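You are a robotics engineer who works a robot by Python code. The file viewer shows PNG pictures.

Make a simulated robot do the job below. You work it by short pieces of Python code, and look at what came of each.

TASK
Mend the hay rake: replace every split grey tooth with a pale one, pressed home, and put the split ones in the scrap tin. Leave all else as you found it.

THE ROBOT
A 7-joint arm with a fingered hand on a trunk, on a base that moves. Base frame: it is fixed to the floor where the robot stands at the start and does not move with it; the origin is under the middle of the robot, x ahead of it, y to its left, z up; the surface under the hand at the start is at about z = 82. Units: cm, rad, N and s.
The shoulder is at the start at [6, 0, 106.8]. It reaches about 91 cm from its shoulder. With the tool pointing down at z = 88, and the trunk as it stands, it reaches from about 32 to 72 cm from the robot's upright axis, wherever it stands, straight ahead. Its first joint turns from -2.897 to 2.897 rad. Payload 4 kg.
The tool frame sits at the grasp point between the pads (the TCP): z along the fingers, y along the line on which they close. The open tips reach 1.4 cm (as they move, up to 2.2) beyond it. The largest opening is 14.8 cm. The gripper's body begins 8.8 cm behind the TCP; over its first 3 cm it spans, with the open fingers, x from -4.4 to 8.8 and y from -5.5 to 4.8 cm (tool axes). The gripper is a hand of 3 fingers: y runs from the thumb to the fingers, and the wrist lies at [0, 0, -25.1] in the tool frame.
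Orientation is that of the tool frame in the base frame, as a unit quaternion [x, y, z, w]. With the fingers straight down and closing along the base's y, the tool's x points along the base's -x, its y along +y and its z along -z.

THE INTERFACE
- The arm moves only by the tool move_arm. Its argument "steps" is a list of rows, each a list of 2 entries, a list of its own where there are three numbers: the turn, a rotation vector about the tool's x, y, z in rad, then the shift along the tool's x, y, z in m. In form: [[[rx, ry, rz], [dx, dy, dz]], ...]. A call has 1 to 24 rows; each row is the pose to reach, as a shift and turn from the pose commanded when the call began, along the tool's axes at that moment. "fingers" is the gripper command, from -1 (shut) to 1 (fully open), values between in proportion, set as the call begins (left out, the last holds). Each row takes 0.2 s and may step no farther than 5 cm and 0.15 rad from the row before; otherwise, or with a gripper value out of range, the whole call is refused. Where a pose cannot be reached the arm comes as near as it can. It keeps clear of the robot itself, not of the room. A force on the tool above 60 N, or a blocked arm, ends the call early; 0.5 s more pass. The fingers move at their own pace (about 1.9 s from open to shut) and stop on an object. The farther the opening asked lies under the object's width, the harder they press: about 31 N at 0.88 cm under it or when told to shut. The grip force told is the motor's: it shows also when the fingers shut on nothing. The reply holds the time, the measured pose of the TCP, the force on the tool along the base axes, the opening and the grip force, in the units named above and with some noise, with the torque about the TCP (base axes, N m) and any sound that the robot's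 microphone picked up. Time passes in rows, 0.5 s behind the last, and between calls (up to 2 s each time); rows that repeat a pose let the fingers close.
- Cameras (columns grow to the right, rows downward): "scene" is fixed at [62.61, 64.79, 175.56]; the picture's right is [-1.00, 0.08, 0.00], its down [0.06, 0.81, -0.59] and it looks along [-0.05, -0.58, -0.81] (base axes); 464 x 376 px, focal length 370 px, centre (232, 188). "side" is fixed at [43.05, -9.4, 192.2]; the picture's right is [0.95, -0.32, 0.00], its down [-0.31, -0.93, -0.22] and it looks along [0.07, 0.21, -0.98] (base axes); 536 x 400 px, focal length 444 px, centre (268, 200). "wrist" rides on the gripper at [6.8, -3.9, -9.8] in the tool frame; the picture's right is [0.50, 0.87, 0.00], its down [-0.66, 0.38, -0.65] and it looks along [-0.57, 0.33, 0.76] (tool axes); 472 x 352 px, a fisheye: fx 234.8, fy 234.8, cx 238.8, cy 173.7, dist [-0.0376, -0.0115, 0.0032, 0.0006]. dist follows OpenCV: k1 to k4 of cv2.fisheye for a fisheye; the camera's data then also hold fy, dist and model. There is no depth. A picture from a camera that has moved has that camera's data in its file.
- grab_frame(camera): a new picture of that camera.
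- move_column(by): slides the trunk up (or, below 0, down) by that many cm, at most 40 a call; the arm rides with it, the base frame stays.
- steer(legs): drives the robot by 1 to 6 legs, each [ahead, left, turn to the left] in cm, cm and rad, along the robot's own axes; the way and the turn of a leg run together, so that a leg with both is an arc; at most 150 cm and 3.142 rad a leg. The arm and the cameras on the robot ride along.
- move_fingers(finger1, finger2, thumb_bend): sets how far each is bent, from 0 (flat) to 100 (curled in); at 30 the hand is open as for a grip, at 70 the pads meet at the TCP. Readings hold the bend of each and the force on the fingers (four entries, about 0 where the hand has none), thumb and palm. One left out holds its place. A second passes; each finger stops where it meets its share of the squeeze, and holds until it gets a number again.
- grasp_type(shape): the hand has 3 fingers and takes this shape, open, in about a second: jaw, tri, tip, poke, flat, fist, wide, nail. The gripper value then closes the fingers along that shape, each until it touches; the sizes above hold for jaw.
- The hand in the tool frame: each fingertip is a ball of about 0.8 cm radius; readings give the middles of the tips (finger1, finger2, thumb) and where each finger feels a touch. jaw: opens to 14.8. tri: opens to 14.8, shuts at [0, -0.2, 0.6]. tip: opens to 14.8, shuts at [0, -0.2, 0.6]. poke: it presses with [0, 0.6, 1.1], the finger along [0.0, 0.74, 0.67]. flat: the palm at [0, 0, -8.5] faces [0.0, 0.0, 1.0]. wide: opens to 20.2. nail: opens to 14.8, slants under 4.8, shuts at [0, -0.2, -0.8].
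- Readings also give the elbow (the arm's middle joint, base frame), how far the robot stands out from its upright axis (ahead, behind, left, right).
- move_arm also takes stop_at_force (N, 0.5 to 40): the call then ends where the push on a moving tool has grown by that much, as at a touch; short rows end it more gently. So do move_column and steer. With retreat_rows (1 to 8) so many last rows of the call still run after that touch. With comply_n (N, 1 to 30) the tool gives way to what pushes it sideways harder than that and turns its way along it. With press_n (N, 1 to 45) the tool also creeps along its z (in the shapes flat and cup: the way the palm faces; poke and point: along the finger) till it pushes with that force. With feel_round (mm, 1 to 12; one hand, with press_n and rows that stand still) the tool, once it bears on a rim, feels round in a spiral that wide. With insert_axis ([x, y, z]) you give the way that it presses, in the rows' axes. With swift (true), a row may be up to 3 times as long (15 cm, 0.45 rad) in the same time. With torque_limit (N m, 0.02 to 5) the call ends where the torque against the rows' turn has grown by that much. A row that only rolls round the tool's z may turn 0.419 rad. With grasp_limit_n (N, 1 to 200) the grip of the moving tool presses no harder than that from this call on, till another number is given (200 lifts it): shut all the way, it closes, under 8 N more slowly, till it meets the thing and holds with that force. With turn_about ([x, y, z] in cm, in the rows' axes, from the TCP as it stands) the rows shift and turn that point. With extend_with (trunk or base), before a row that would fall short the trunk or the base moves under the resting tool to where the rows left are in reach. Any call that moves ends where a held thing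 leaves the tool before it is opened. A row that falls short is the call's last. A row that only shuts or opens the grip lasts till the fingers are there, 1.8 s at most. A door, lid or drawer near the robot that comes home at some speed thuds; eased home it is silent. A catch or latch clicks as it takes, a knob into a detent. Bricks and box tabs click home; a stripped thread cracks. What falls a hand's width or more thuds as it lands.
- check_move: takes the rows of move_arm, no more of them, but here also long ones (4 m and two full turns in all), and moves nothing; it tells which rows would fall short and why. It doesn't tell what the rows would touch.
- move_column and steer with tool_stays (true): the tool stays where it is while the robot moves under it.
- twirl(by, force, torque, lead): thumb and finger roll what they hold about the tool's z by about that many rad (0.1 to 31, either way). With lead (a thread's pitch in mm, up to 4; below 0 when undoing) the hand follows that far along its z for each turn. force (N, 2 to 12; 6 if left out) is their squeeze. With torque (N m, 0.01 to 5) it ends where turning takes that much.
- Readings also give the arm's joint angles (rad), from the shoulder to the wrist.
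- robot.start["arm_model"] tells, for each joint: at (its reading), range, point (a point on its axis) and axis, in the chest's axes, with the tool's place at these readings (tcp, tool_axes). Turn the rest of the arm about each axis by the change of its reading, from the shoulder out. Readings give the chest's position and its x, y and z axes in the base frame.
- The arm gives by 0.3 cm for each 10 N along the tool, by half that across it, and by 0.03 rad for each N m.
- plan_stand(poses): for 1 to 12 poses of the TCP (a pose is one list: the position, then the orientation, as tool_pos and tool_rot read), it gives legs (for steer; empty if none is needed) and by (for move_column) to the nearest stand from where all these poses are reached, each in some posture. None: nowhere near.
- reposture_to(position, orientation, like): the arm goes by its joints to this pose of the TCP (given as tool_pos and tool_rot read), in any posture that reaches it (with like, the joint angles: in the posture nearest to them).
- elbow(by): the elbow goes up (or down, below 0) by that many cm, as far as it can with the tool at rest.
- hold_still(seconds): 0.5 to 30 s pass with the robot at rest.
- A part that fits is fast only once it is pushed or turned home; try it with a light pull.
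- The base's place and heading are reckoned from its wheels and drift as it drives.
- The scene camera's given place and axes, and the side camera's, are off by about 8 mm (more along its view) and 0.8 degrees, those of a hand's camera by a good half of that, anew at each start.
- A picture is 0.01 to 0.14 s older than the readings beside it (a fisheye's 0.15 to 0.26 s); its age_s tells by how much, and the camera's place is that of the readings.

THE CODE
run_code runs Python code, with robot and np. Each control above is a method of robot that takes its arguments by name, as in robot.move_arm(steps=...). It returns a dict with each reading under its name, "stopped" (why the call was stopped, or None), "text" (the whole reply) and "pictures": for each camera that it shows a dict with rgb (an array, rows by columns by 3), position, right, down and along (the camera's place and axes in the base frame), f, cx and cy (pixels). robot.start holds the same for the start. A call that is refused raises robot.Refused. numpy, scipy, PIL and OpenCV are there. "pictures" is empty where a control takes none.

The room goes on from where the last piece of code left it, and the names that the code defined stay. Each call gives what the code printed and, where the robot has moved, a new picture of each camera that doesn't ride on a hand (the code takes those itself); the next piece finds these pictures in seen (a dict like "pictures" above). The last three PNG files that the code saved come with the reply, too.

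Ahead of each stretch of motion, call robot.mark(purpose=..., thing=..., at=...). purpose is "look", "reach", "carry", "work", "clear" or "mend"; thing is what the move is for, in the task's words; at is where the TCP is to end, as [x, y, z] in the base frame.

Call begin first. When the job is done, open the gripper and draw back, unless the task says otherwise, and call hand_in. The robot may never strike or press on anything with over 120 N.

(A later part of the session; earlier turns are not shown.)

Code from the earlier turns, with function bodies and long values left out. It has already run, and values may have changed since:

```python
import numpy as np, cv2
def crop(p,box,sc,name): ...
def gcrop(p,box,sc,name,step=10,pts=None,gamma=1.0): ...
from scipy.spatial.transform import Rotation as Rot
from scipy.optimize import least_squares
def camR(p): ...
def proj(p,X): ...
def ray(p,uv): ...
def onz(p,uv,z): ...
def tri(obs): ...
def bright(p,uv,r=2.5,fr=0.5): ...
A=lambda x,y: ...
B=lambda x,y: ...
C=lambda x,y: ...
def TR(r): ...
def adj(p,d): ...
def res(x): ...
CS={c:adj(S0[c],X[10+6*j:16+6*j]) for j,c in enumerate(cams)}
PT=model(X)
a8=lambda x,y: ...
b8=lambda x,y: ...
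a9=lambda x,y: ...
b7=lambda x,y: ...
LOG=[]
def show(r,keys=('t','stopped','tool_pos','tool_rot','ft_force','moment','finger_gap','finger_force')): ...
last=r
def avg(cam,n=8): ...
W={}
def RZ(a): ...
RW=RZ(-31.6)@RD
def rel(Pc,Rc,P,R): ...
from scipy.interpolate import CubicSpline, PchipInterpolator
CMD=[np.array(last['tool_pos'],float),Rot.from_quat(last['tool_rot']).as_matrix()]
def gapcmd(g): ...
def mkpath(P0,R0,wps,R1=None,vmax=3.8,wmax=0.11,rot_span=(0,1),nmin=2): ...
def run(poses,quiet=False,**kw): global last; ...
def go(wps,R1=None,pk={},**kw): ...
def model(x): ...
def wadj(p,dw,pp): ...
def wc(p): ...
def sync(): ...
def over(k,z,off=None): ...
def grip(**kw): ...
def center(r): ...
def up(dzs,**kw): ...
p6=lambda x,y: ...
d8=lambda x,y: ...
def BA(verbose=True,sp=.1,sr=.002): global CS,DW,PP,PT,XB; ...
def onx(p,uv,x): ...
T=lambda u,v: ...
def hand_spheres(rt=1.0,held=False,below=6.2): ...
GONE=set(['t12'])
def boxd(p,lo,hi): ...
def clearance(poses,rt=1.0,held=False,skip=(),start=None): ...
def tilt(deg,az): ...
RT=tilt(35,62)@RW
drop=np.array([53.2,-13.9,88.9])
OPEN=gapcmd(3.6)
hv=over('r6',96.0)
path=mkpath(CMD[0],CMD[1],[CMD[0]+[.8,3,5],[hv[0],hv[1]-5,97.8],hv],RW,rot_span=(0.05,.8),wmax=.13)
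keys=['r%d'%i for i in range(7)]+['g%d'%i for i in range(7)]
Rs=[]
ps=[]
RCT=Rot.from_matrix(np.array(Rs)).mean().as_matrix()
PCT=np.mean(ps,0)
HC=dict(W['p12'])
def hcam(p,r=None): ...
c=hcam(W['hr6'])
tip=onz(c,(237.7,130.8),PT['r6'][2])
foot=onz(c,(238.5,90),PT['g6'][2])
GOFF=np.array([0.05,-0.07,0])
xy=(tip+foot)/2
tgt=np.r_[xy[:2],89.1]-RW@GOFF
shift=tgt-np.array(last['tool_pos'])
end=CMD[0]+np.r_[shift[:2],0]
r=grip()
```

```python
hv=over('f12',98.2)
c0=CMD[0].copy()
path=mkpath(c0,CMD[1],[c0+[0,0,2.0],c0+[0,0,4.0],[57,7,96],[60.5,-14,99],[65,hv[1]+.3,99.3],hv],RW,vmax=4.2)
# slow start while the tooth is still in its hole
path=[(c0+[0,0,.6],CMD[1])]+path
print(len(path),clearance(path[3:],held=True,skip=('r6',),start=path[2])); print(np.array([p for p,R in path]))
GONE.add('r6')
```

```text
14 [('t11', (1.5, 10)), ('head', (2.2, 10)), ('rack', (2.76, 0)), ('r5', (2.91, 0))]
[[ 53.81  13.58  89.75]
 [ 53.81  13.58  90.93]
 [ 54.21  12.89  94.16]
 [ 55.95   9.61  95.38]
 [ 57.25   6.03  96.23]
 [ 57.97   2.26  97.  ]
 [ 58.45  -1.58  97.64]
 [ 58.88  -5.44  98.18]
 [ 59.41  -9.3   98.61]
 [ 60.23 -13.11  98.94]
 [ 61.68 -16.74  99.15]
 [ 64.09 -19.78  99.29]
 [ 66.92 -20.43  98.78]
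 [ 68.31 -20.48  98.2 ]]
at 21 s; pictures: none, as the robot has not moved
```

```python
def mkpath(P0,R0,wps,R1=None,vmax=3.8,wmax=0.11,rot_span=(0,1),nmin=2,ein=2.2,eout=2.6):
    pts=np.array([P0]+[np.array(w,float) for w in wps])
    if R1 is None: R1=R0
    d=np.r_[0,np.cumsum(np.maximum(np.linalg.norm(np.diff(pts,axis=0),axis=1),1e-6))]
    f=PchipInterpolator(d,pts)
    u=np.linspace(0,d[-1],400); Pp=f(u); L=np.r_[0,np.cumsum(np.linalg.norm(np.diff(Pp,axis=0),axis=1))]
    rv=Rot.from_matrix(R0.T@R1).as_rotvec()
    for n in range(nmin,25):
        v=np.minimum(1,np.minimum(np.arange(1,n+1)/ein,np.arange(n,0,-1)/eout)); sgm=np.cumsum(v)/v.sum()
        Ps=[f(np.interp(q*L[-1],L,u)) if L[-1]>1e-4 else pts[-1] for q in sgm]; Ps[-1]=pts[-1]
        a=np.clip((sgm-rot_span[0])/(rot_span[1]-rot_span[0]),0,1)
        st=np.linalg.norm(np.diff(np.array([P0]+Ps),axis=0),axis=1).max(); sa=np.diff(np.r_[0,a]).max()*np.linalg.norm(rv)
        if st<=vmax and sa<=wmax: break
    return [(p,R0@Rot.from_rotvec(rv*q).as_matrix()) for p,q in zip(Ps,a)]
pre=[(c0+[0,0,d],CMD[1]) for d in (.6,1.8,3.6)]
path=pre+mkpath(pre[-1][0],CMD[1],[c0+[.6,-1,6],[57.5,6,97],[60.5,-14,99],[65,hv[1]+.3,99.2],hv],RW,vmax=4.2,ein=1.6,eout=3.5)
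print(len(path),clearance(path[3:],held=True,start=path[2]))
robot.mark(purpose='carry',thing='pale tooth to the empty hole',at=over('f12',93.4).tolist())
r=run(path); print(center(r))
W['i12']=avg('wrist',12)
gcrop(W['i12'],(200,70,280,130),14,'a.png',gamma=.8,step=5)
gcrop(W['i12'],(170,70,310,235),6,'b.png',gamma=.8)
SC=avg('scene'); gcrop(SC,(170,80,230,150),12,'c.png',gamma=.8)
```

```text
15 [('r5', (1.32, 0)), ('t11', (1.5, 11)), ('rack', (1.71, 0)), ('head', (2.2, 11))]
t=24.9 | stopped=None | tool_pos=[68.44, -20.39, 98.36] | tool_rot=[0.273, 0.962, -0.002, 0.001] | ft_force=[0.1, -0.1, 0.3] | moment=[0.02, -0.02, 0.01] | finger_gap=1.02 | finger_force=30.9
  rows 15 err [0.13 0.09 0.16] roterr [-0.25 -0.05 -0.09]
(array([-0.11, -0.02]), np.float64(1.0623916792831012), np.float64(0.49666666666666665))
at 25 s; pictures: scene, side, a.png, b.png, c.png
```

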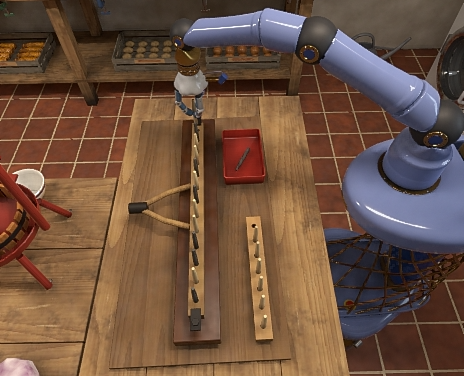

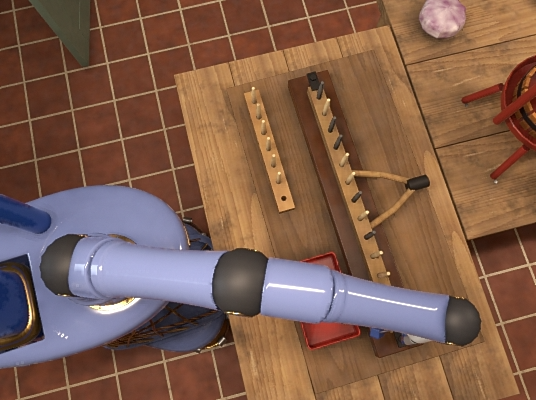

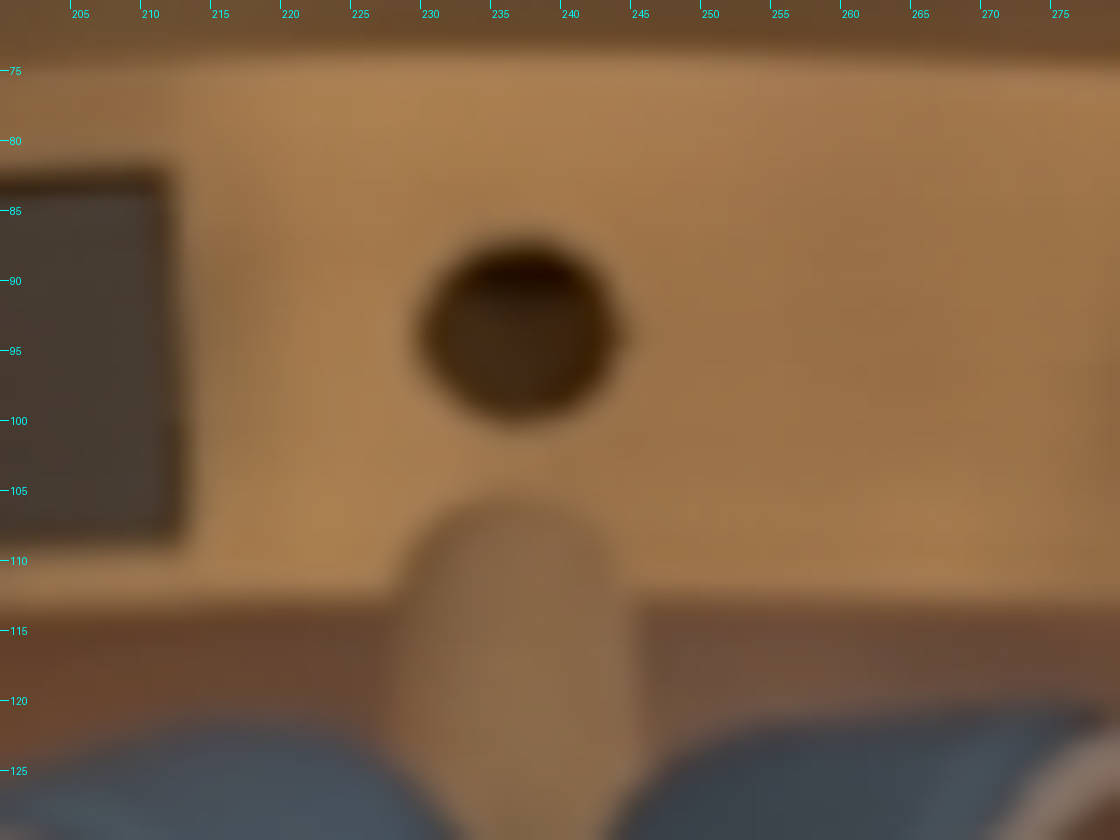

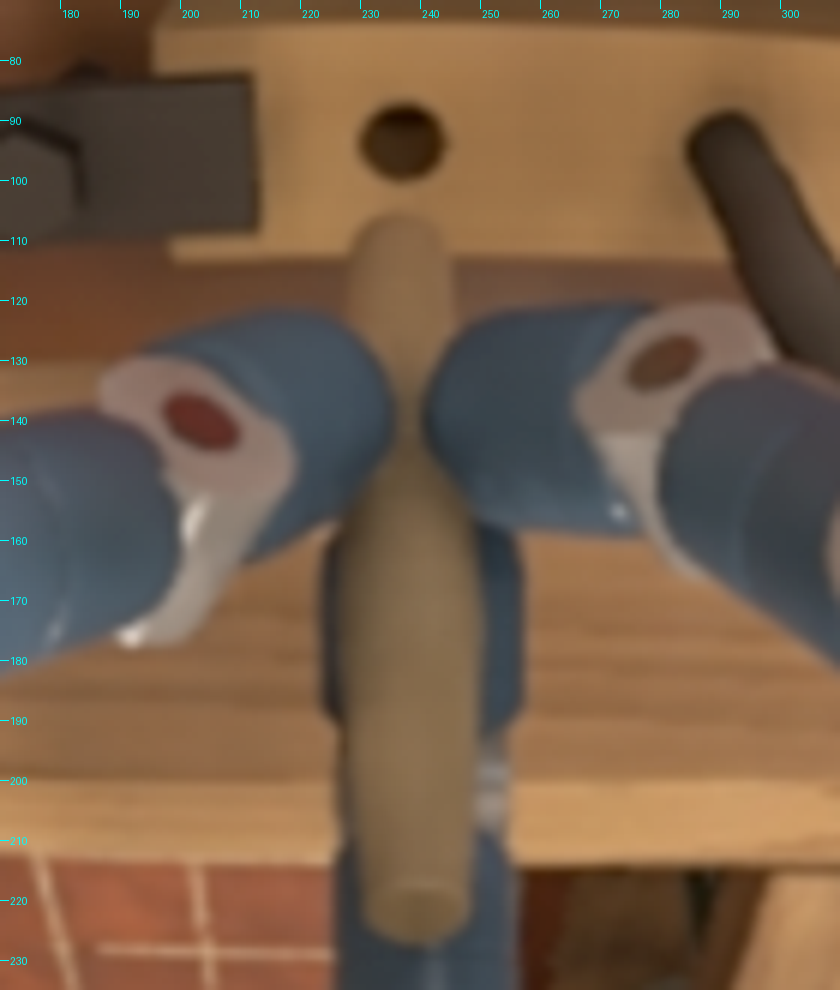

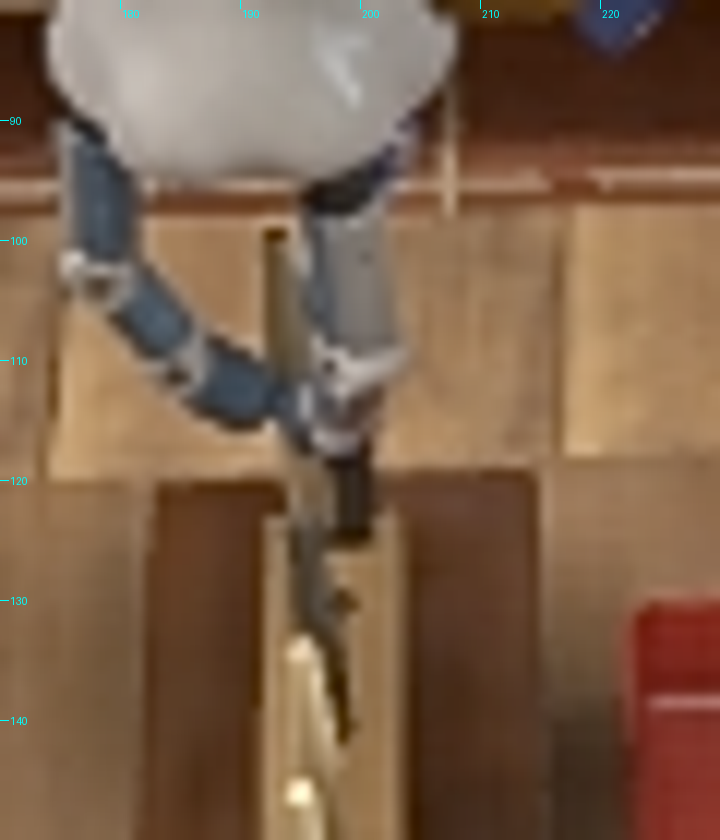

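```python
LT=9.8
def inhand(ub,ut,cen):
    # tooth axis in the tool frame: point at z=0.55, slope, and z of its lower end
    def f(x):
        a=np.array([x[2],x[3],1.]);a/=np.linalg.norm(a); c=np.array([x[0],x[1],.55])
        b=c+a*x[4]; t=b-a*LT
        return np.r_[(proj(HC,b)[0]-ub)/.5,(proj(HC,t)[0]-ut)/.5,(x[:2]-cen)/.08]
    x=least_squares(f,[0,0,0,0,5.6]).x
    a=np.array([x[2],x[3],1.]);a/=np.linalg.norm(a); c=np.array([x[0],x[1],.55])
    return c+a*x[4],a,c
print('grey',inhand((238.5,108.5),(238.8,214),np.array([.1,-.03])))
b,a,c=inhand((236.4,112.2),(239.3,222.7),center(last)[0]); print('pale',b,a,c)
Pm,Rm=TR(last)
hc=hcam(W['i12']); hole=onz(hc,(237.1,93.6),PT['f12'][2]); print('hole',hole,'bottom',Pm+Rm@b,'axis',Rm@a,'model',PT['f12'])
print('p12 hole',onz(hcam(W['p12'],LOG[3]),(237.7,92.3),PT['f12'][2]))
print(onz(wc(W['i12']),(237.1,93.6),PT['f12'][2]),onz(wc(W['p12']),(237.7,92.3),PT['f12'][2]))
```

```text
grey (array([ 0.1 , -0.06,  6.16]), array([ 0., -0.,  1.]), array([ 0.09, -0.05,  0.55]))
pale [-0.12 -0.11  5.86] [-0.   -0.02  1.  ] [-0.11 -0.01  0.55]
hole [ 68.19 -20.54  89.49] bottom [ 68.49 -20.58  92.5 ] axis [-0.01 -0.02 -1.  ] model [ 68.23 -20.51  89.49]
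p12 hole [ 68.3  -20.53  89.49]
[ 68.15 -20.49  89.49] [ 68.21 -20.47  89.49]
at 25 s; pictures: none, as the robot has not moved
```

```python
def approach(hole,b,a,gap=0.3,fixrot=1.0):
    Pm,Rm=TR(last); aw=Rm@a
    rv=np.cross(aw,[0,0,-1.])*fixrot; dR=Rot.from_rotvec(rv).as_matrix()
    Pn=hole+[0,0,gap]-dR@Rm@b
    return CMD[0]+(Pn-Pm),dR@CMD[1]
Pn,Rn=approach(np.array([68.22,-20.54,89.49]),b,a,gap=.35); print(Pn-CMD[0])
r=go([Pn],Rn,pk=dict(vmax=1.3))
W['j12']=avg('wrist',12)
gcrop(W['j12'],(200,80,280,140),14,'a.png',gamma=.8,step=5,pts=proj(hcam(W['j12']),np.array([[68.22,-20.54,89.49],TR(last)[0]+TR(last)[1]@b])))
```

```text
[-0.31 -0.09 -2.66]
t=26.0 | stopped=None | tool_pos=[68.28, -20.34, 95.67] | tool_rot=[0.272, 0.962, 0.009, 0.002] | ft_force=[-0.2, 0.7, -0.6] | moment=[-0.02, 0.02, -0.02] | finger_gap=1.02 | finger_force=30.9
  rows 3 err [0.28 0.23 0.13] roterr [-0.36 -0.13  0.02]
at 26 s; pictures: scene, side, a.png
```

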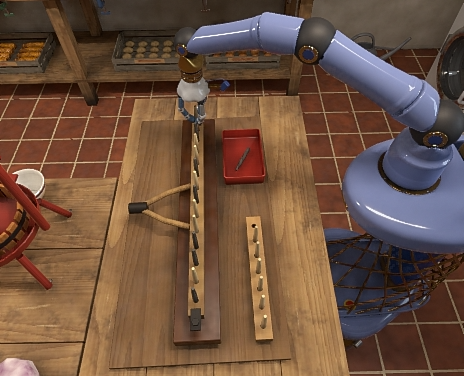

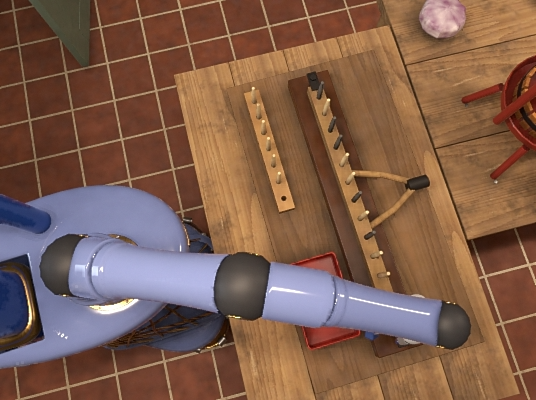

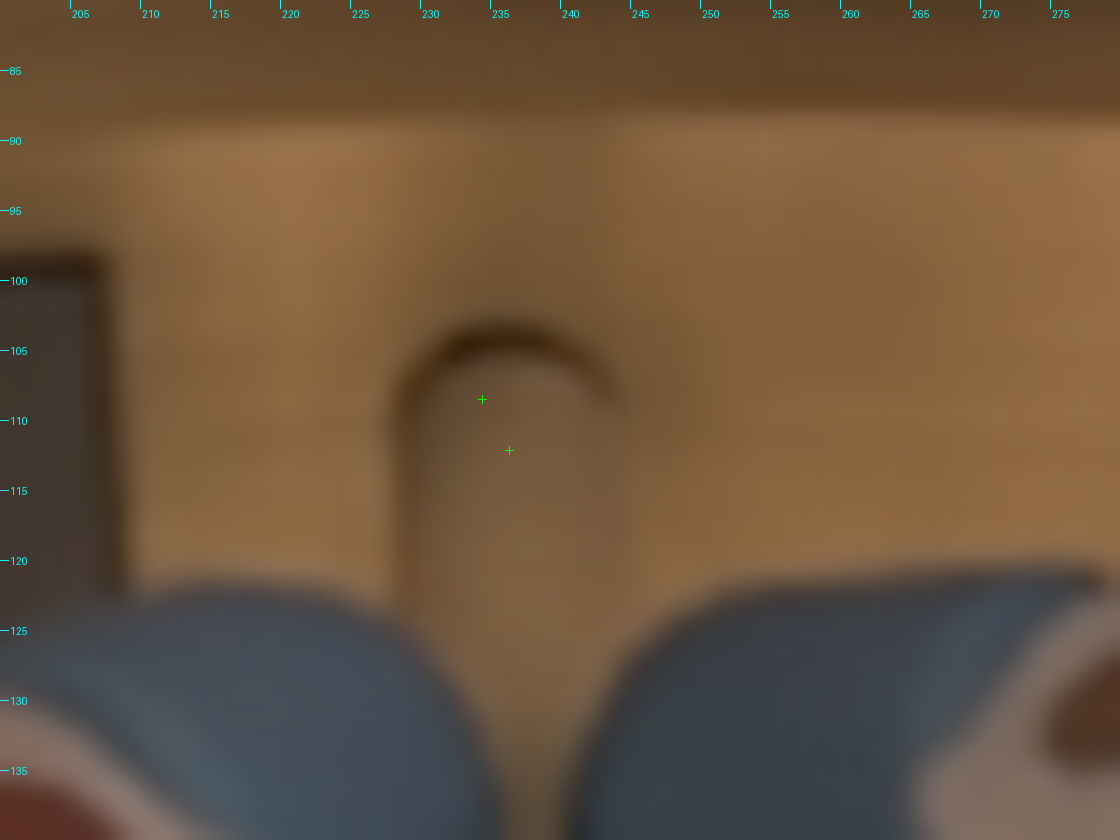

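```python
robot.mark(purpose='work',thing='pale tooth, pressed home',at=[68.2,-20.4,93.3])
r=run([(CMD[0],CMD[1])]*2,press_n=30,feel_round=3); print(r['text'])
W['k12']=avg('wrist',12)
gcrop(W['k12'],(170,80,472,245),4,'a.png',gamma=.8)
```

```text
t=29.6 | stopped=stopped in row 2: it sank and bears again, or is held from two sides; the commanded pose is now the measured one | tool_pos=[68.36, -20.42, 93.17] | tool_rot=[0.272, 0.962, 0.009, 0.006] | ft_force=[-1.6, -0.5, 4.9] | moment=[-0.02, 0.06, -0.03] | finger_gap=1.11 | finger_force=31.0
  rows 2 err [ 0.36  0.15 -2.37] roterr [-0.48 -0.57  0.02]
t: 29.6
tool_pos: [68.36, -20.42, 93.17]
tool_rot: [0.272, 0.962, 0.009, 0.006]
ft_force: [-1.6, -0.5, 4.9]
mean force: [-0.02, -0.18, 5.05]
moment: [-0.02, 0.06, -0.03]
finger_gap: 1.11
finger_force: 31.0
shape: jaw
bend: [70.0, 70.0, 67.0]
finger forces: [30.4, 29.4, 0.0, 0.0, 32.5, 0.1]
fingertips: [[0.86, 0.41, 0.53], [-0.91, 0.54, 0.34], [-0.02, -1.08, 0.45]]
touch: [[0.34, 0.2, 0.55], [-0.52, 0.32, 0.46], [0.04, -0.66, 0.34]]
joint angles: [0.433, 1.061, -0.077, 0.93, 0.094, 1.145, -1.525]
elbow: [40.31, -6.21, 127.93]
joints allow a turn about the tool's z of: [4.887, -1.745]
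the tool went since the first touch: [0.05, -0.01, -0.03]
trunk travel left (down, up): [-58.3, 0.7]
robot x, y, heading: [6.55, 7.05, 0.0]
stands out: [67.4, 33.9, 32.7, 33.2]
chest position: [6.28, 7.14, 114.74]
chest axes: [[1.0, 0.0015, 0.0005], [-0.0015, 1.0, -0.0002], [-0.0005, 0.0001, 1.0]]
heard: snap
stopped in row 2: it sank and bears again, or is held from two sides; the commanded pose is now the measured one
at 30 s; pictures: scene, side, a.png
```

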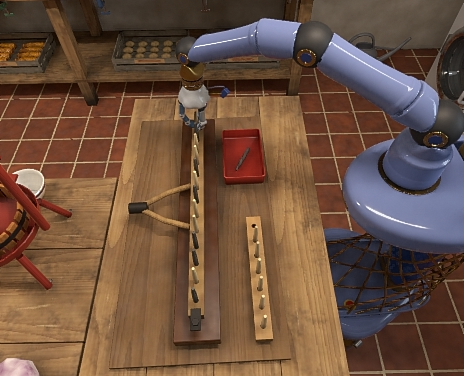

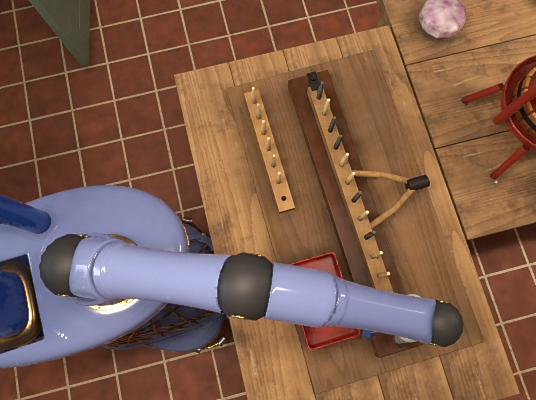

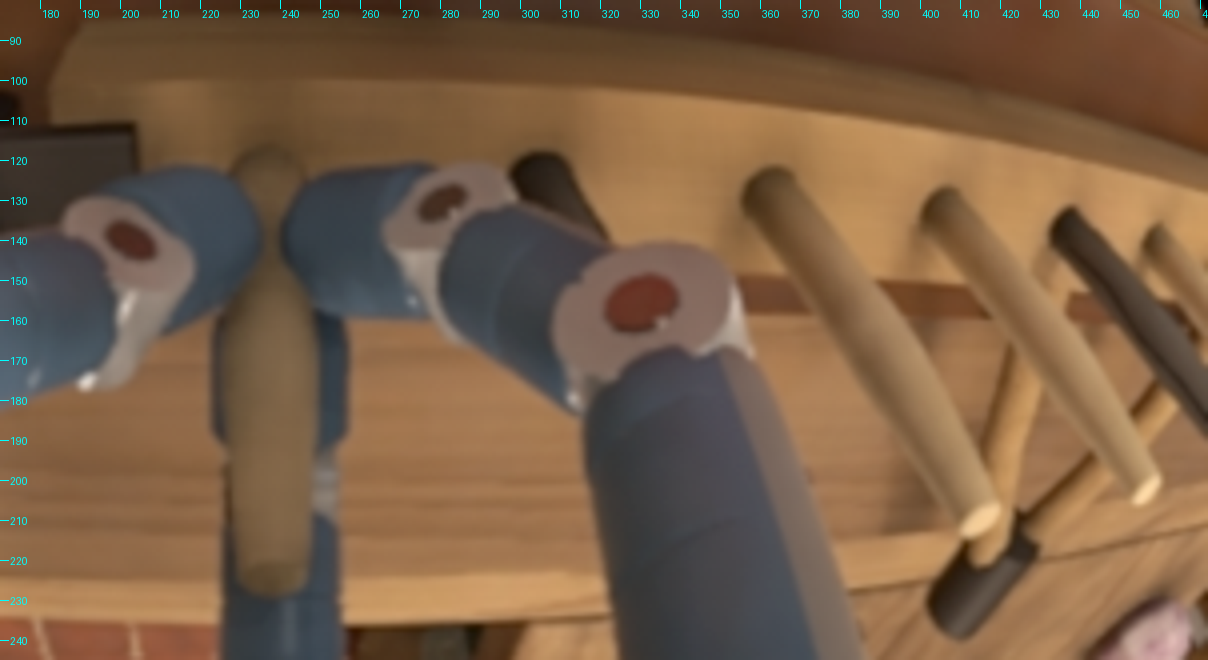

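```python
def locate(c,ob):
    def f(x):
        q=dict(c); q['position']=c['position']+x[:3]; R2=Rot.from_rotvec(x[3:]).as_matrix()@camR(c); q['right'],q['down'],q['along']=R2
        f.q=q
        return np.r_[np.concatenate([(proj(q,PT[k])[0]-uv)/.5 for k,uv in ob.items()]),x[:3]/.15,x[3:]/.003]
    o=least_squares(f,np.zeros(6)); f(o.x); return f.q,o.x,np.abs(o.fun).max()
k4=lambda x,y:(170+x/4,80+y/4)
q,dx,mx=locate(hcam(W['k12']),{'t10':bright(W['k12'],k4(981,520),r=6),'t9':bright(W['k12'],k4(1146,489),r=5),'f10':k4(770,196),'f9':k4(944,213),'f11':k4(541,181),'f12':k4(268,181)})
print(dx,mx,'tip',onx(q,k4(272,578),PT['t12'][0]),PT['t12'])
```

```text
[-0.04 -0.03 -0.05 -0.    0.   -0.  ] 0.9484378098895831 tip [ 68.23 -20.54  97.23] [ 68.23 -20.51  97.21]
at 30 s; pictures: none, as the robot has not moved
```

```python
GONE.discard('t12')
def release(thing):
    robot.mark(purpose='clear',thing=thing,at=[float(v) for v in CMD[0]])
    return run([(CMD[0],CMD[1])],fingers=OPEN,quiet=True)
def hop(k,bias=np.zeros(3),do=True):
    c0=CMD[0].copy(); e=over(k,93.55)+bias; d=e-c0; d[2]=0; u=d/np.linalg.norm(d)
    top=100.2
    pre=[(np.r_[c0[:2],z],CMD[1]) for z in (c0[2]+1.2,c0[2]+3.4,99.0)]
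    mid=mkpath(pre[-1][0],CMD[1],[np.r_[(c0+u*1.2)[:2],top],np.r_[(e-u*1.2)[:2],top],np.r_[e[:2],99.0]],RW,vmax=3.0,ein=1.6,eout=1.6)
    post=[(np.r_[e[:2],z],RW) for z in (97.0,95.2,94.0,e[2])]
    path=pre+mid+post
    print(len(path),clearance(path,rt=2.6))
    if do:
        robot.mark(purpose='reach',thing='split grey tooth',at=e.tolist())
        return run(path)
hop('t11',do=False)
r=release('pale tooth'); show(r)
r=hop('t11',bias=np.array([0.0,0,0]))
W['d11']=avg('wrist',8)
gcrop(W['d11'],(90,80,400,245),4,'a.png',gamma=.7,pts=proj(HC,np.array([GOFF+[0,0,4.05],GOFF+[0,0,-3.65]])))
```

```text
9 [('t11', (0.5, 1)), ('t10', (0.56, 8)), ('t12', (0.61, 8)), ('head', (2.31, 0))]
t=31.3 | stopped=None | tool_pos=[68.37, -20.41, 93.15] | tool_rot=[0.272, 0.962, 0.009, 0.005] | ft_force=[0.2, 0.0, 0.1] | moment=[0.04, -0.02, 0.0] | finger_gap=3.66 | finger_force=0.0
9 [('t11', (0.5, 1)), ('t10', (0.56, 8)), ('t12', (0.61, 8)), ('head', (2.31, 0))]
t=33.6 | stopped=None | tool_pos=[68.42, -15.79, 93.32] | tool_rot=[0.273, 0.962, -0.001, -0.002] | ft_force=[-0.3, -0.1, 0.7] | moment=[0.0, 0.01, 0.0] | finger_gap=3.67 | finger_force=0.0
  rows 9 err [-0.01  0.09 -0.23] roterr [-0.05  0.25 -0.09]
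at 34 s; pictures: scene, side, a.png
```

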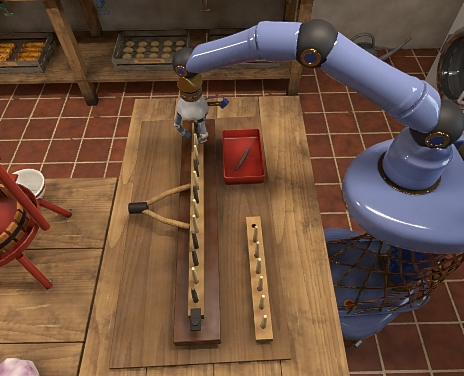

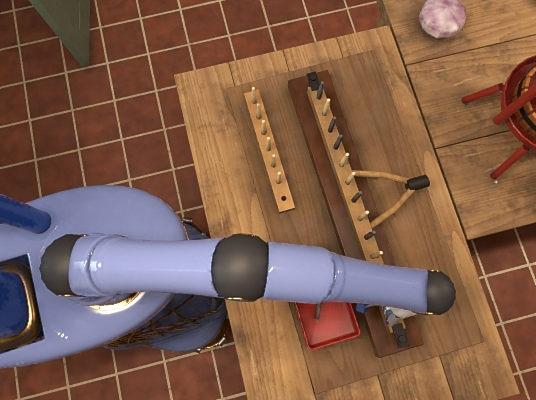

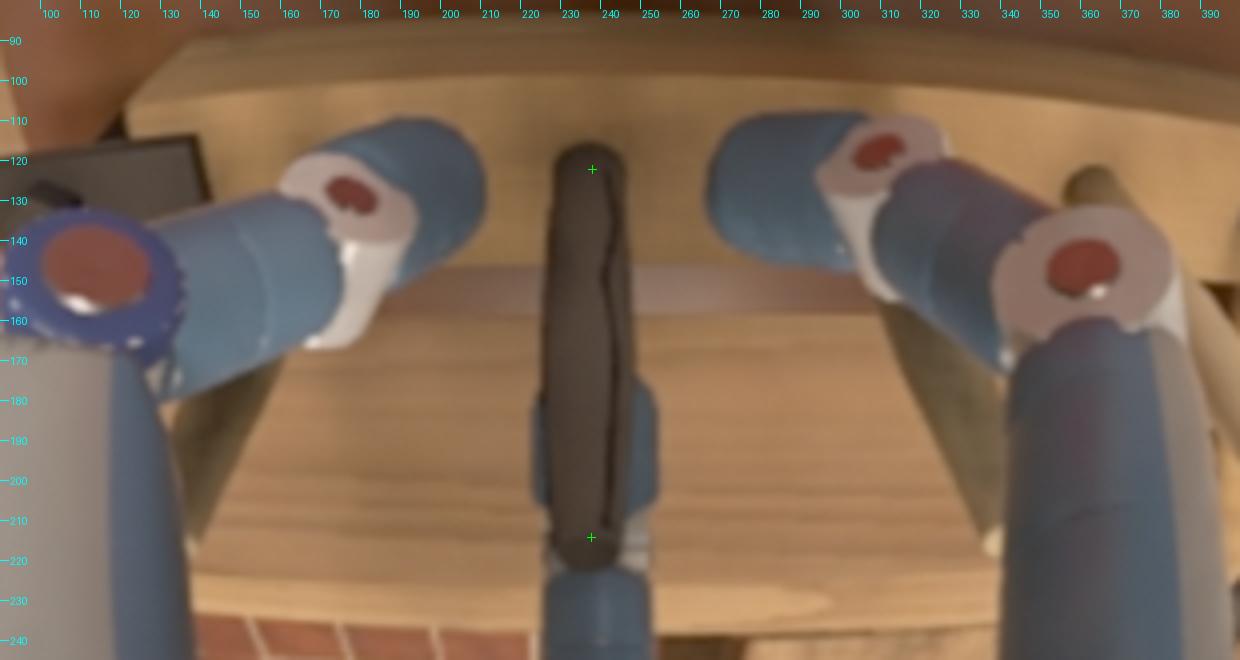

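```python
def pull_carry(k,bottom,do=True):
    c0=CMD[0].copy(); drop=np.array(bottom)-RT@[0,0,6.1]
    pre=[(c0+[0,0,d],CMD[1]) for d in (.3,.8,1.6,2.7,4.0,5.2)]
    z=c0[2]+5.9
    if c0[1]<-5:
        wps=[[c0[0]-1.2,c0[1],z],[62.0,c0[1]+.25*(drop[1]-c0[1]),z],[drop[0]+1.8,drop[1]+.15*(c0[1]-drop[1]),94.5],drop]; span=(.2,.95)
    else:
        wps=[[c0[0]-1.2,c0[1]-.1,z],[61.5,c0[1]-3,z+.8],[58,min(c0[1]-6,drop[1]+11),z],[drop[0]+1.2,drop[1]+2.6,93.5],drop]
        span=(.3,.95)
    path=pre+mkpath(pre[-1][0],CMD[1],wps,RT,rot_span=span,wmax=.135,vmax=4.3,ein=2.2)
    GONE.add(k)
    print(len(path),clearance(path[5:],held=True,start=path[4]),clearance([path[-1]],rt=2.6,start=path[-1]))
    if do:
        robot.mark(purpose='carry',thing='split grey tooth to the scrap tin',at=drop.tolist())
        r=run(path); print([l for l in r['text'].split('\n') if 'heard' in l],r['finger forces']); return r
def to_rack(k,do=True):
    hv=over(k,96.0); c0=CMD[0].copy()
    path=mkpath(c0,CMD[1],[c0+[.8,3,5],[hv[0],hv[1]-5,97.6],hv],RW,rot_span=(0.05,.8),wmax=.13,vmax=4.3,eout=3.2)
    print(len(path),clearance(path,rt=2.6))
    if do:
        robot.mark(purpose='reach',thing='pale tooth',at=over(k,89.1).tolist())
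        return run(path)
r=grip(); print(center(r),r.get('mean force'))
assert min(r['finger forces'][i] for i in (0,1,4))>10
r=pull_carry('t11',[53.0,-18.0,84.1])
W['tin']=avg('wrist',4); gcrop(W['tin'],(0,0,472,352),2,'a.png',step=20,gamma=.8)
```

```text
t=35.3 | stopped=None | tool_pos=[68.42, -15.96, 93.1] | tool_rot=[0.273, 0.962, -0.001, -0.003] | ft_force=[-1.5, -2.4, 0.5] | moment=[-0.04, 0.01, 0.0] | finger_gap=0.81 | finger_force=30.6
  tips [[0.89, 0.58, 0.52], [-0.86, 0.59, 0.55], [0.0, -1.15, 0.47]] [17.8, 17.8, 0.1, 0.0, 22.1, 0.1] [69.0, 69.0, 68.0]
(array([ 0.01, -0.06]), np.float64(1.0881742413351576), np.float64(0.5133333333333333)) [-0.2, -0.24, 0.23]
14 [('t10', (1.34, 0)), ('floor', (1.35, 8)), ('t12', (1.4, 0)), ('tin', (1.62, 8))] [('tin', (0.59, 0)), ('board', (2.68, 0)), ('head', (4.02, 0)), ('floor', (4.38, 0))]
t=38.5 | stopped=None | tool_pos=[54.54, -14.87, 88.84] | tool_rot=[0.261, 0.918, -0.292, -0.065] | ft_force=[0.1, 0.9, 0.6] | moment=[-0.02, 0.0, -0.01] | finger_gap=0.85 | finger_force=30.3
  rows 14 err [-0.1   0.04 -0.26] roterr [ 0.25  0.05 -0.19]
['heard: pop'] [27.3, 27.7, 0.1, 0.1, 32.9, 0.1]
at 39 s; pictures: scene, side, a.png
```

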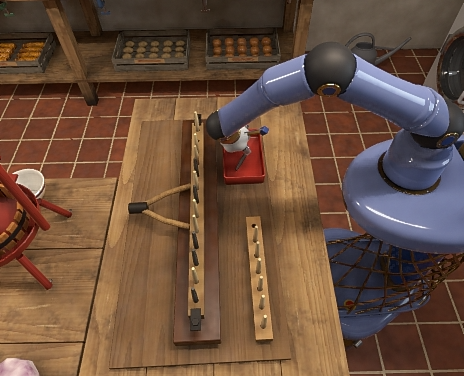

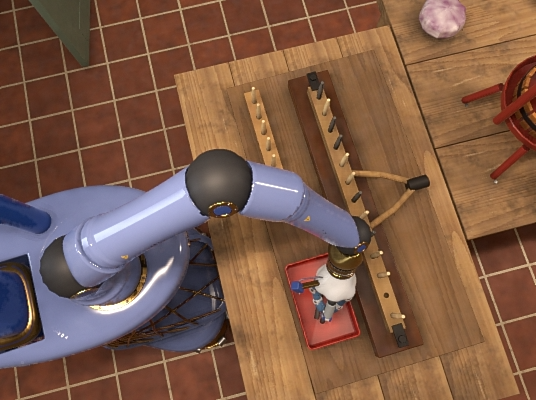

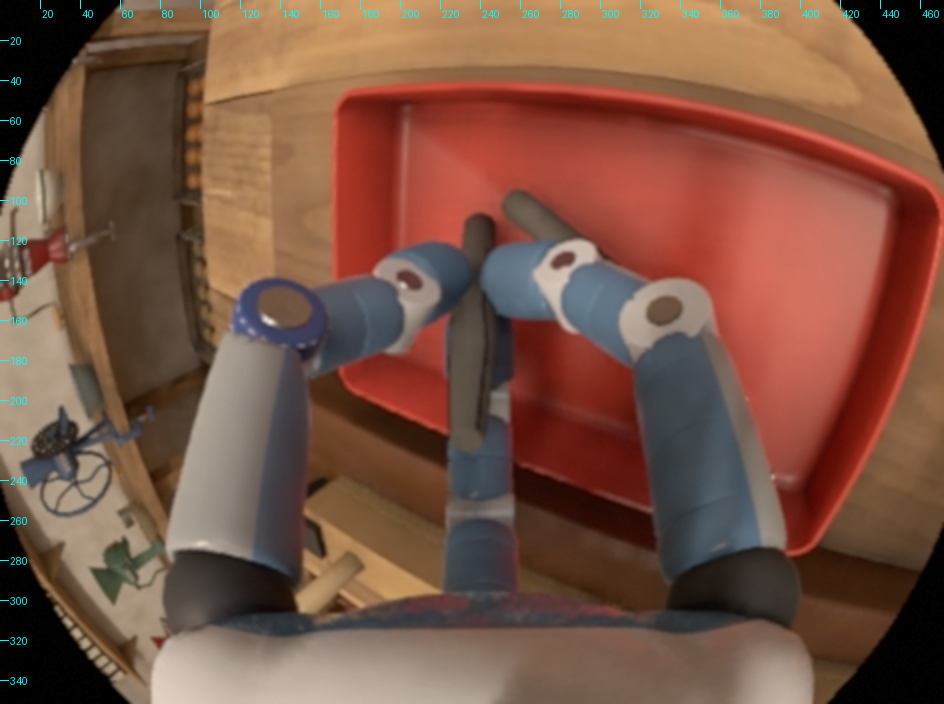

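```python
OPEN=gapcmd(3.1)
def rackview(k):
    W['h'+k]=p=avg('wrist',8); c=hcam(p); g='g'+k[1:]
    gcrop(p,(0,0,472,352),2,'a.png',step=20,gamma=.8)
    gcrop(p,(205,70,275,145),14,'b.png',gamma=.8,step=5,pts=proj(c,np.array([PT[k],PT[g]])))
    print(proj(c,np.array([PT[k],PT[g]])))
r=release('split grey tooth'); show(r)
r=to_rack('r5'); rackview('r5')
```

```text
t=39.9 | stopped=None | tool_pos=[54.55, -14.85, 88.87] | tool_rot=[0.261, 0.918, -0.292, -0.065] | ft_force=[0.0, 0.4, 0.3] | moment=[-0.03, -0.01, 0.0] | finger_gap=3.15 | finger_force=0.1
11 [('tin', (1.07, 0)), ('r5', (2.43, 10)), ('r4', (2.49, 10)), ('board', (2.99, 0))]
t=42.7 | stopped=None | tool_pos=[53.8, 18.0, 95.93] | tool_rot=[0.272, 0.962, -0.001, 0.0] | ft_force=[0.0, -0.4, 0.2] | moment=[0.01, 0.02, -0.01] | finger_gap=3.17 | finger_force=0.1
  rows 11 err [ 0.01 -0.02 -0.07] roterr [-0.11  0.03  0.02]
[[238.49 128.57]
 [238.6   88.43]]
at 43 s; pictures: scene, side, a.png, b.png
```

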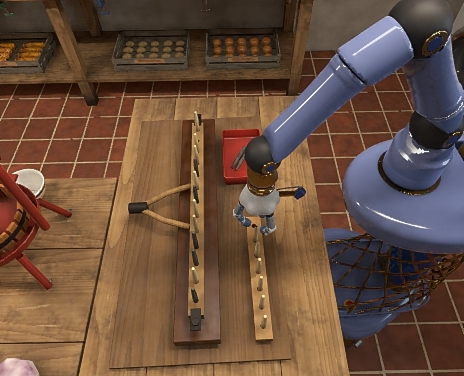

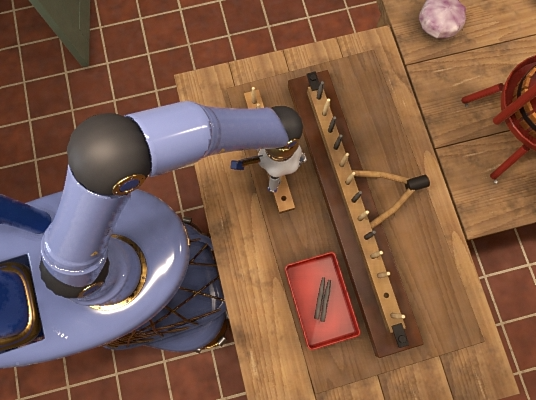

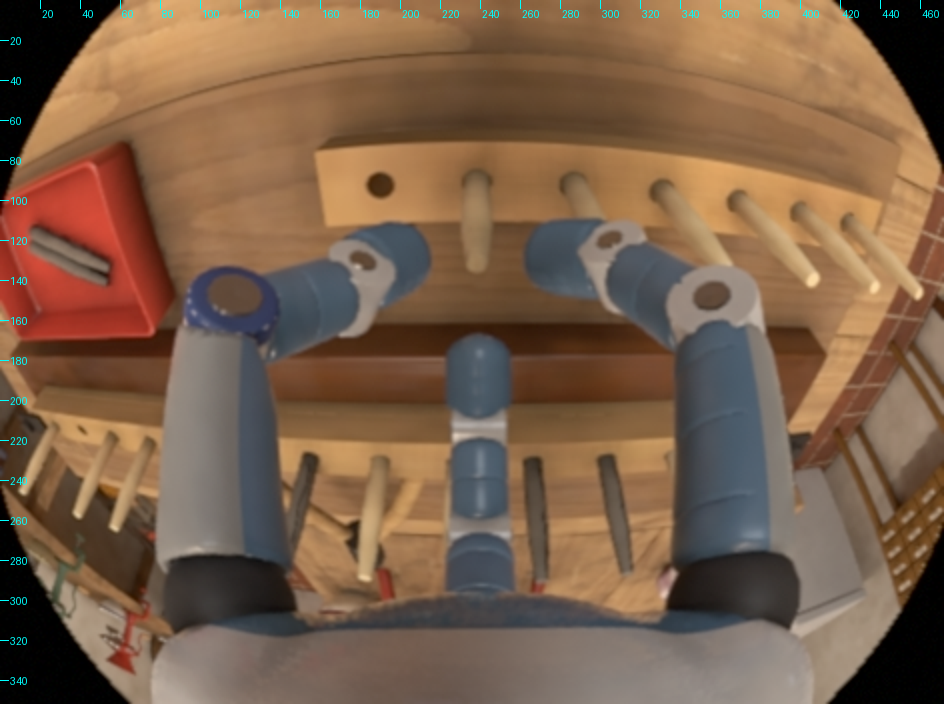

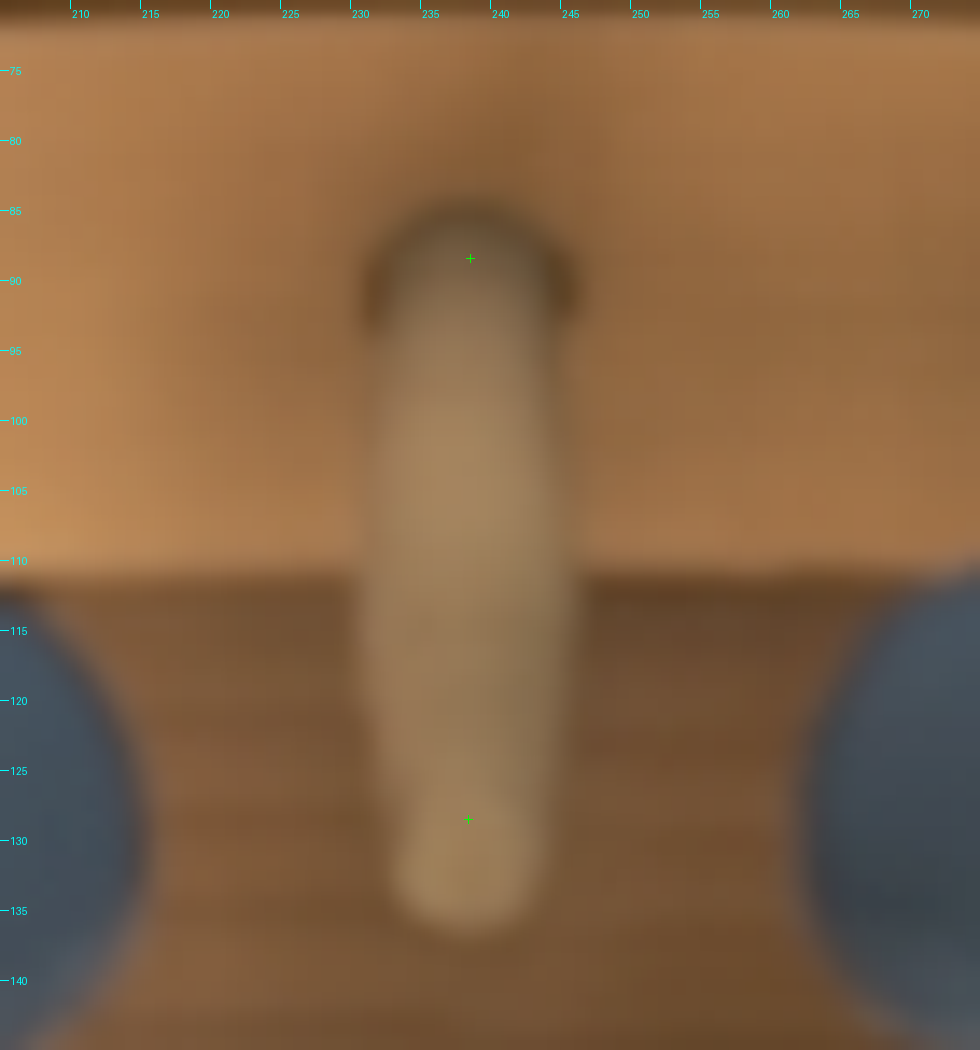

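```python
GOFF=np.array([-0.02,-0.06,0])
def pick(k,utip,ufoot):
    c=hcam(W['h'+k]); g='g'+k[1:]
    tip=onz(c,utip,PT[k][2]); foot=onz(c,ufoot,PT[g][2]); print('tip',tip,'foot',foot,'model',PT[k])
    tgt=np.r_[((tip+foot)/2)[:2],89.1]-RW@GOFF
    shift=tgt-np.array(last['tool_pos']); print('shift',shift)
    end=CMD[0]+np.r_[shift[:2],0]; end[2]=89.15
    go([[end[0],end[1],94.0],end],pk=dict(vmax=2.2))
    r=grip(); print(center(r),r.get('mean force'))
    assert min(r['finger forces'][i] for i in (0,1,4))>10
    GONE.add(k)
def to_hole(k,do=True):
    hv=over('f'+k[1:],98.2); c0=CMD[0].copy(); dy=hv[1]-c0[1]; sg=np.sign(dy)
    pre=[(c0+[0,0,d],CMD[1]) for d in (.6,1.8,3.6)]
    if abs(dy)>16: wps=[c0+[.9,-.8,6],[57.8,c0[1]+7*sg,97.2],[60.5,hv[1]-6.5*sg,99],[65,hv[1]-.3*sg,99.2],hv]
    else: wps=[c0+[.9,-.3,6],[58,c0[1]+.35*dy,97.8],[61.5,c0[1]+.8*dy,99],[65.3,hv[1]-.02*dy,99.2],hv]
    path=pre+mkpath(pre[-1][0],CMD[1],wps,RW,vmax=4.2,ein=1.6,eout=3.5)
    cl=clearance(path[3:],held=True,start=path[2]); print(len(path),cl); assert cl[0][1][0]>.9
    if do:
        robot.mark(purpose='carry',thing='pale tooth to the empty hole',at=over(k,93.3).tolist())
        r=run(path); print(center(r))
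        W['i'+k]=p=avg('wrist',12)
        gcrop(p,(205,75,275,130),14,'a.png',gamma=.8,step=5)
        gcrop(p,(205,190,275,245),14,'b.png',gamma=.7,step=5)
        gcrop(p,(0,0,472,352),2,'c.png',gamma=.8,step=20)
pick('r5',(238.5,132),(238.5,91))
to_hole('t11')
```

```text
tip [53.97 17.98 92.72] foot [53.97 17.97 85.3 ] model [53.71 17.99 92.72]
shift [ 0.18  0.04 -6.83]
t=44.0 | stopped=None | tool_pos=[54.06, 18.08, 88.98] | tool_rot=[0.272, 0.962, -0.001, -0.001] | ft_force=[-0.3, -0.2, 0.6] | moment=[-0.02, 0.01, -0.06] | finger_gap=3.17 | finger_force=0.2
  rows 5 err [ 0.09  0.02 -0.17] roterr [-0.08  0.14  0.02]
t=45.5 | stopped=None | tool_pos=[54.05, 18.08, 89.0] | tool_rot=[0.272, 0.962, -0.001, -0.001] | ft_force=[-0.4, 0.4, 0.2] | moment=[-0.01, -0.03, 0.03] | finger_gap=0.9 | finger_force=31.1
  tips [[0.95, 0.53, 0.55], [-0.92, 0.6, 0.49], [0.03, -1.11, 0.49]] [21.4, 21.0, 0.1, 0.1, 21.3, 0.0] [69.0, 69.0, 67.0]
(array([-0.01, -0.01]), np.float64(1.0991767333936149), np.float64(0.51)) [0.21, -0.15, 0.24]
15 [('r4', (1.24, 0)), ('t10', (1.51, 11)), ('t12', (1.6, 11)), ('rack', (1.7, 0))]
t=49.0 | stopped=None | tool_pos=[68.37, -15.88, 98.03] | tool_rot=[0.273, 0.962, 0.0, -0.002] | ft_force=[0.4, -0.9, 0.3] | moment=[-0.01, -0.03, 0.0] | finger_gap=0.96 | finger_force=31.1
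  rows 15 err [ 0.   -0.03 -0.17] roterr [ 0.06  0.22 -0.09]
(array([-0.07, -0.06]), np.float64(1.0705254487337337), np.float64(0.4633333333333334))
at 49 s; pictures: scene, side, a.png, b.png, c.png
```

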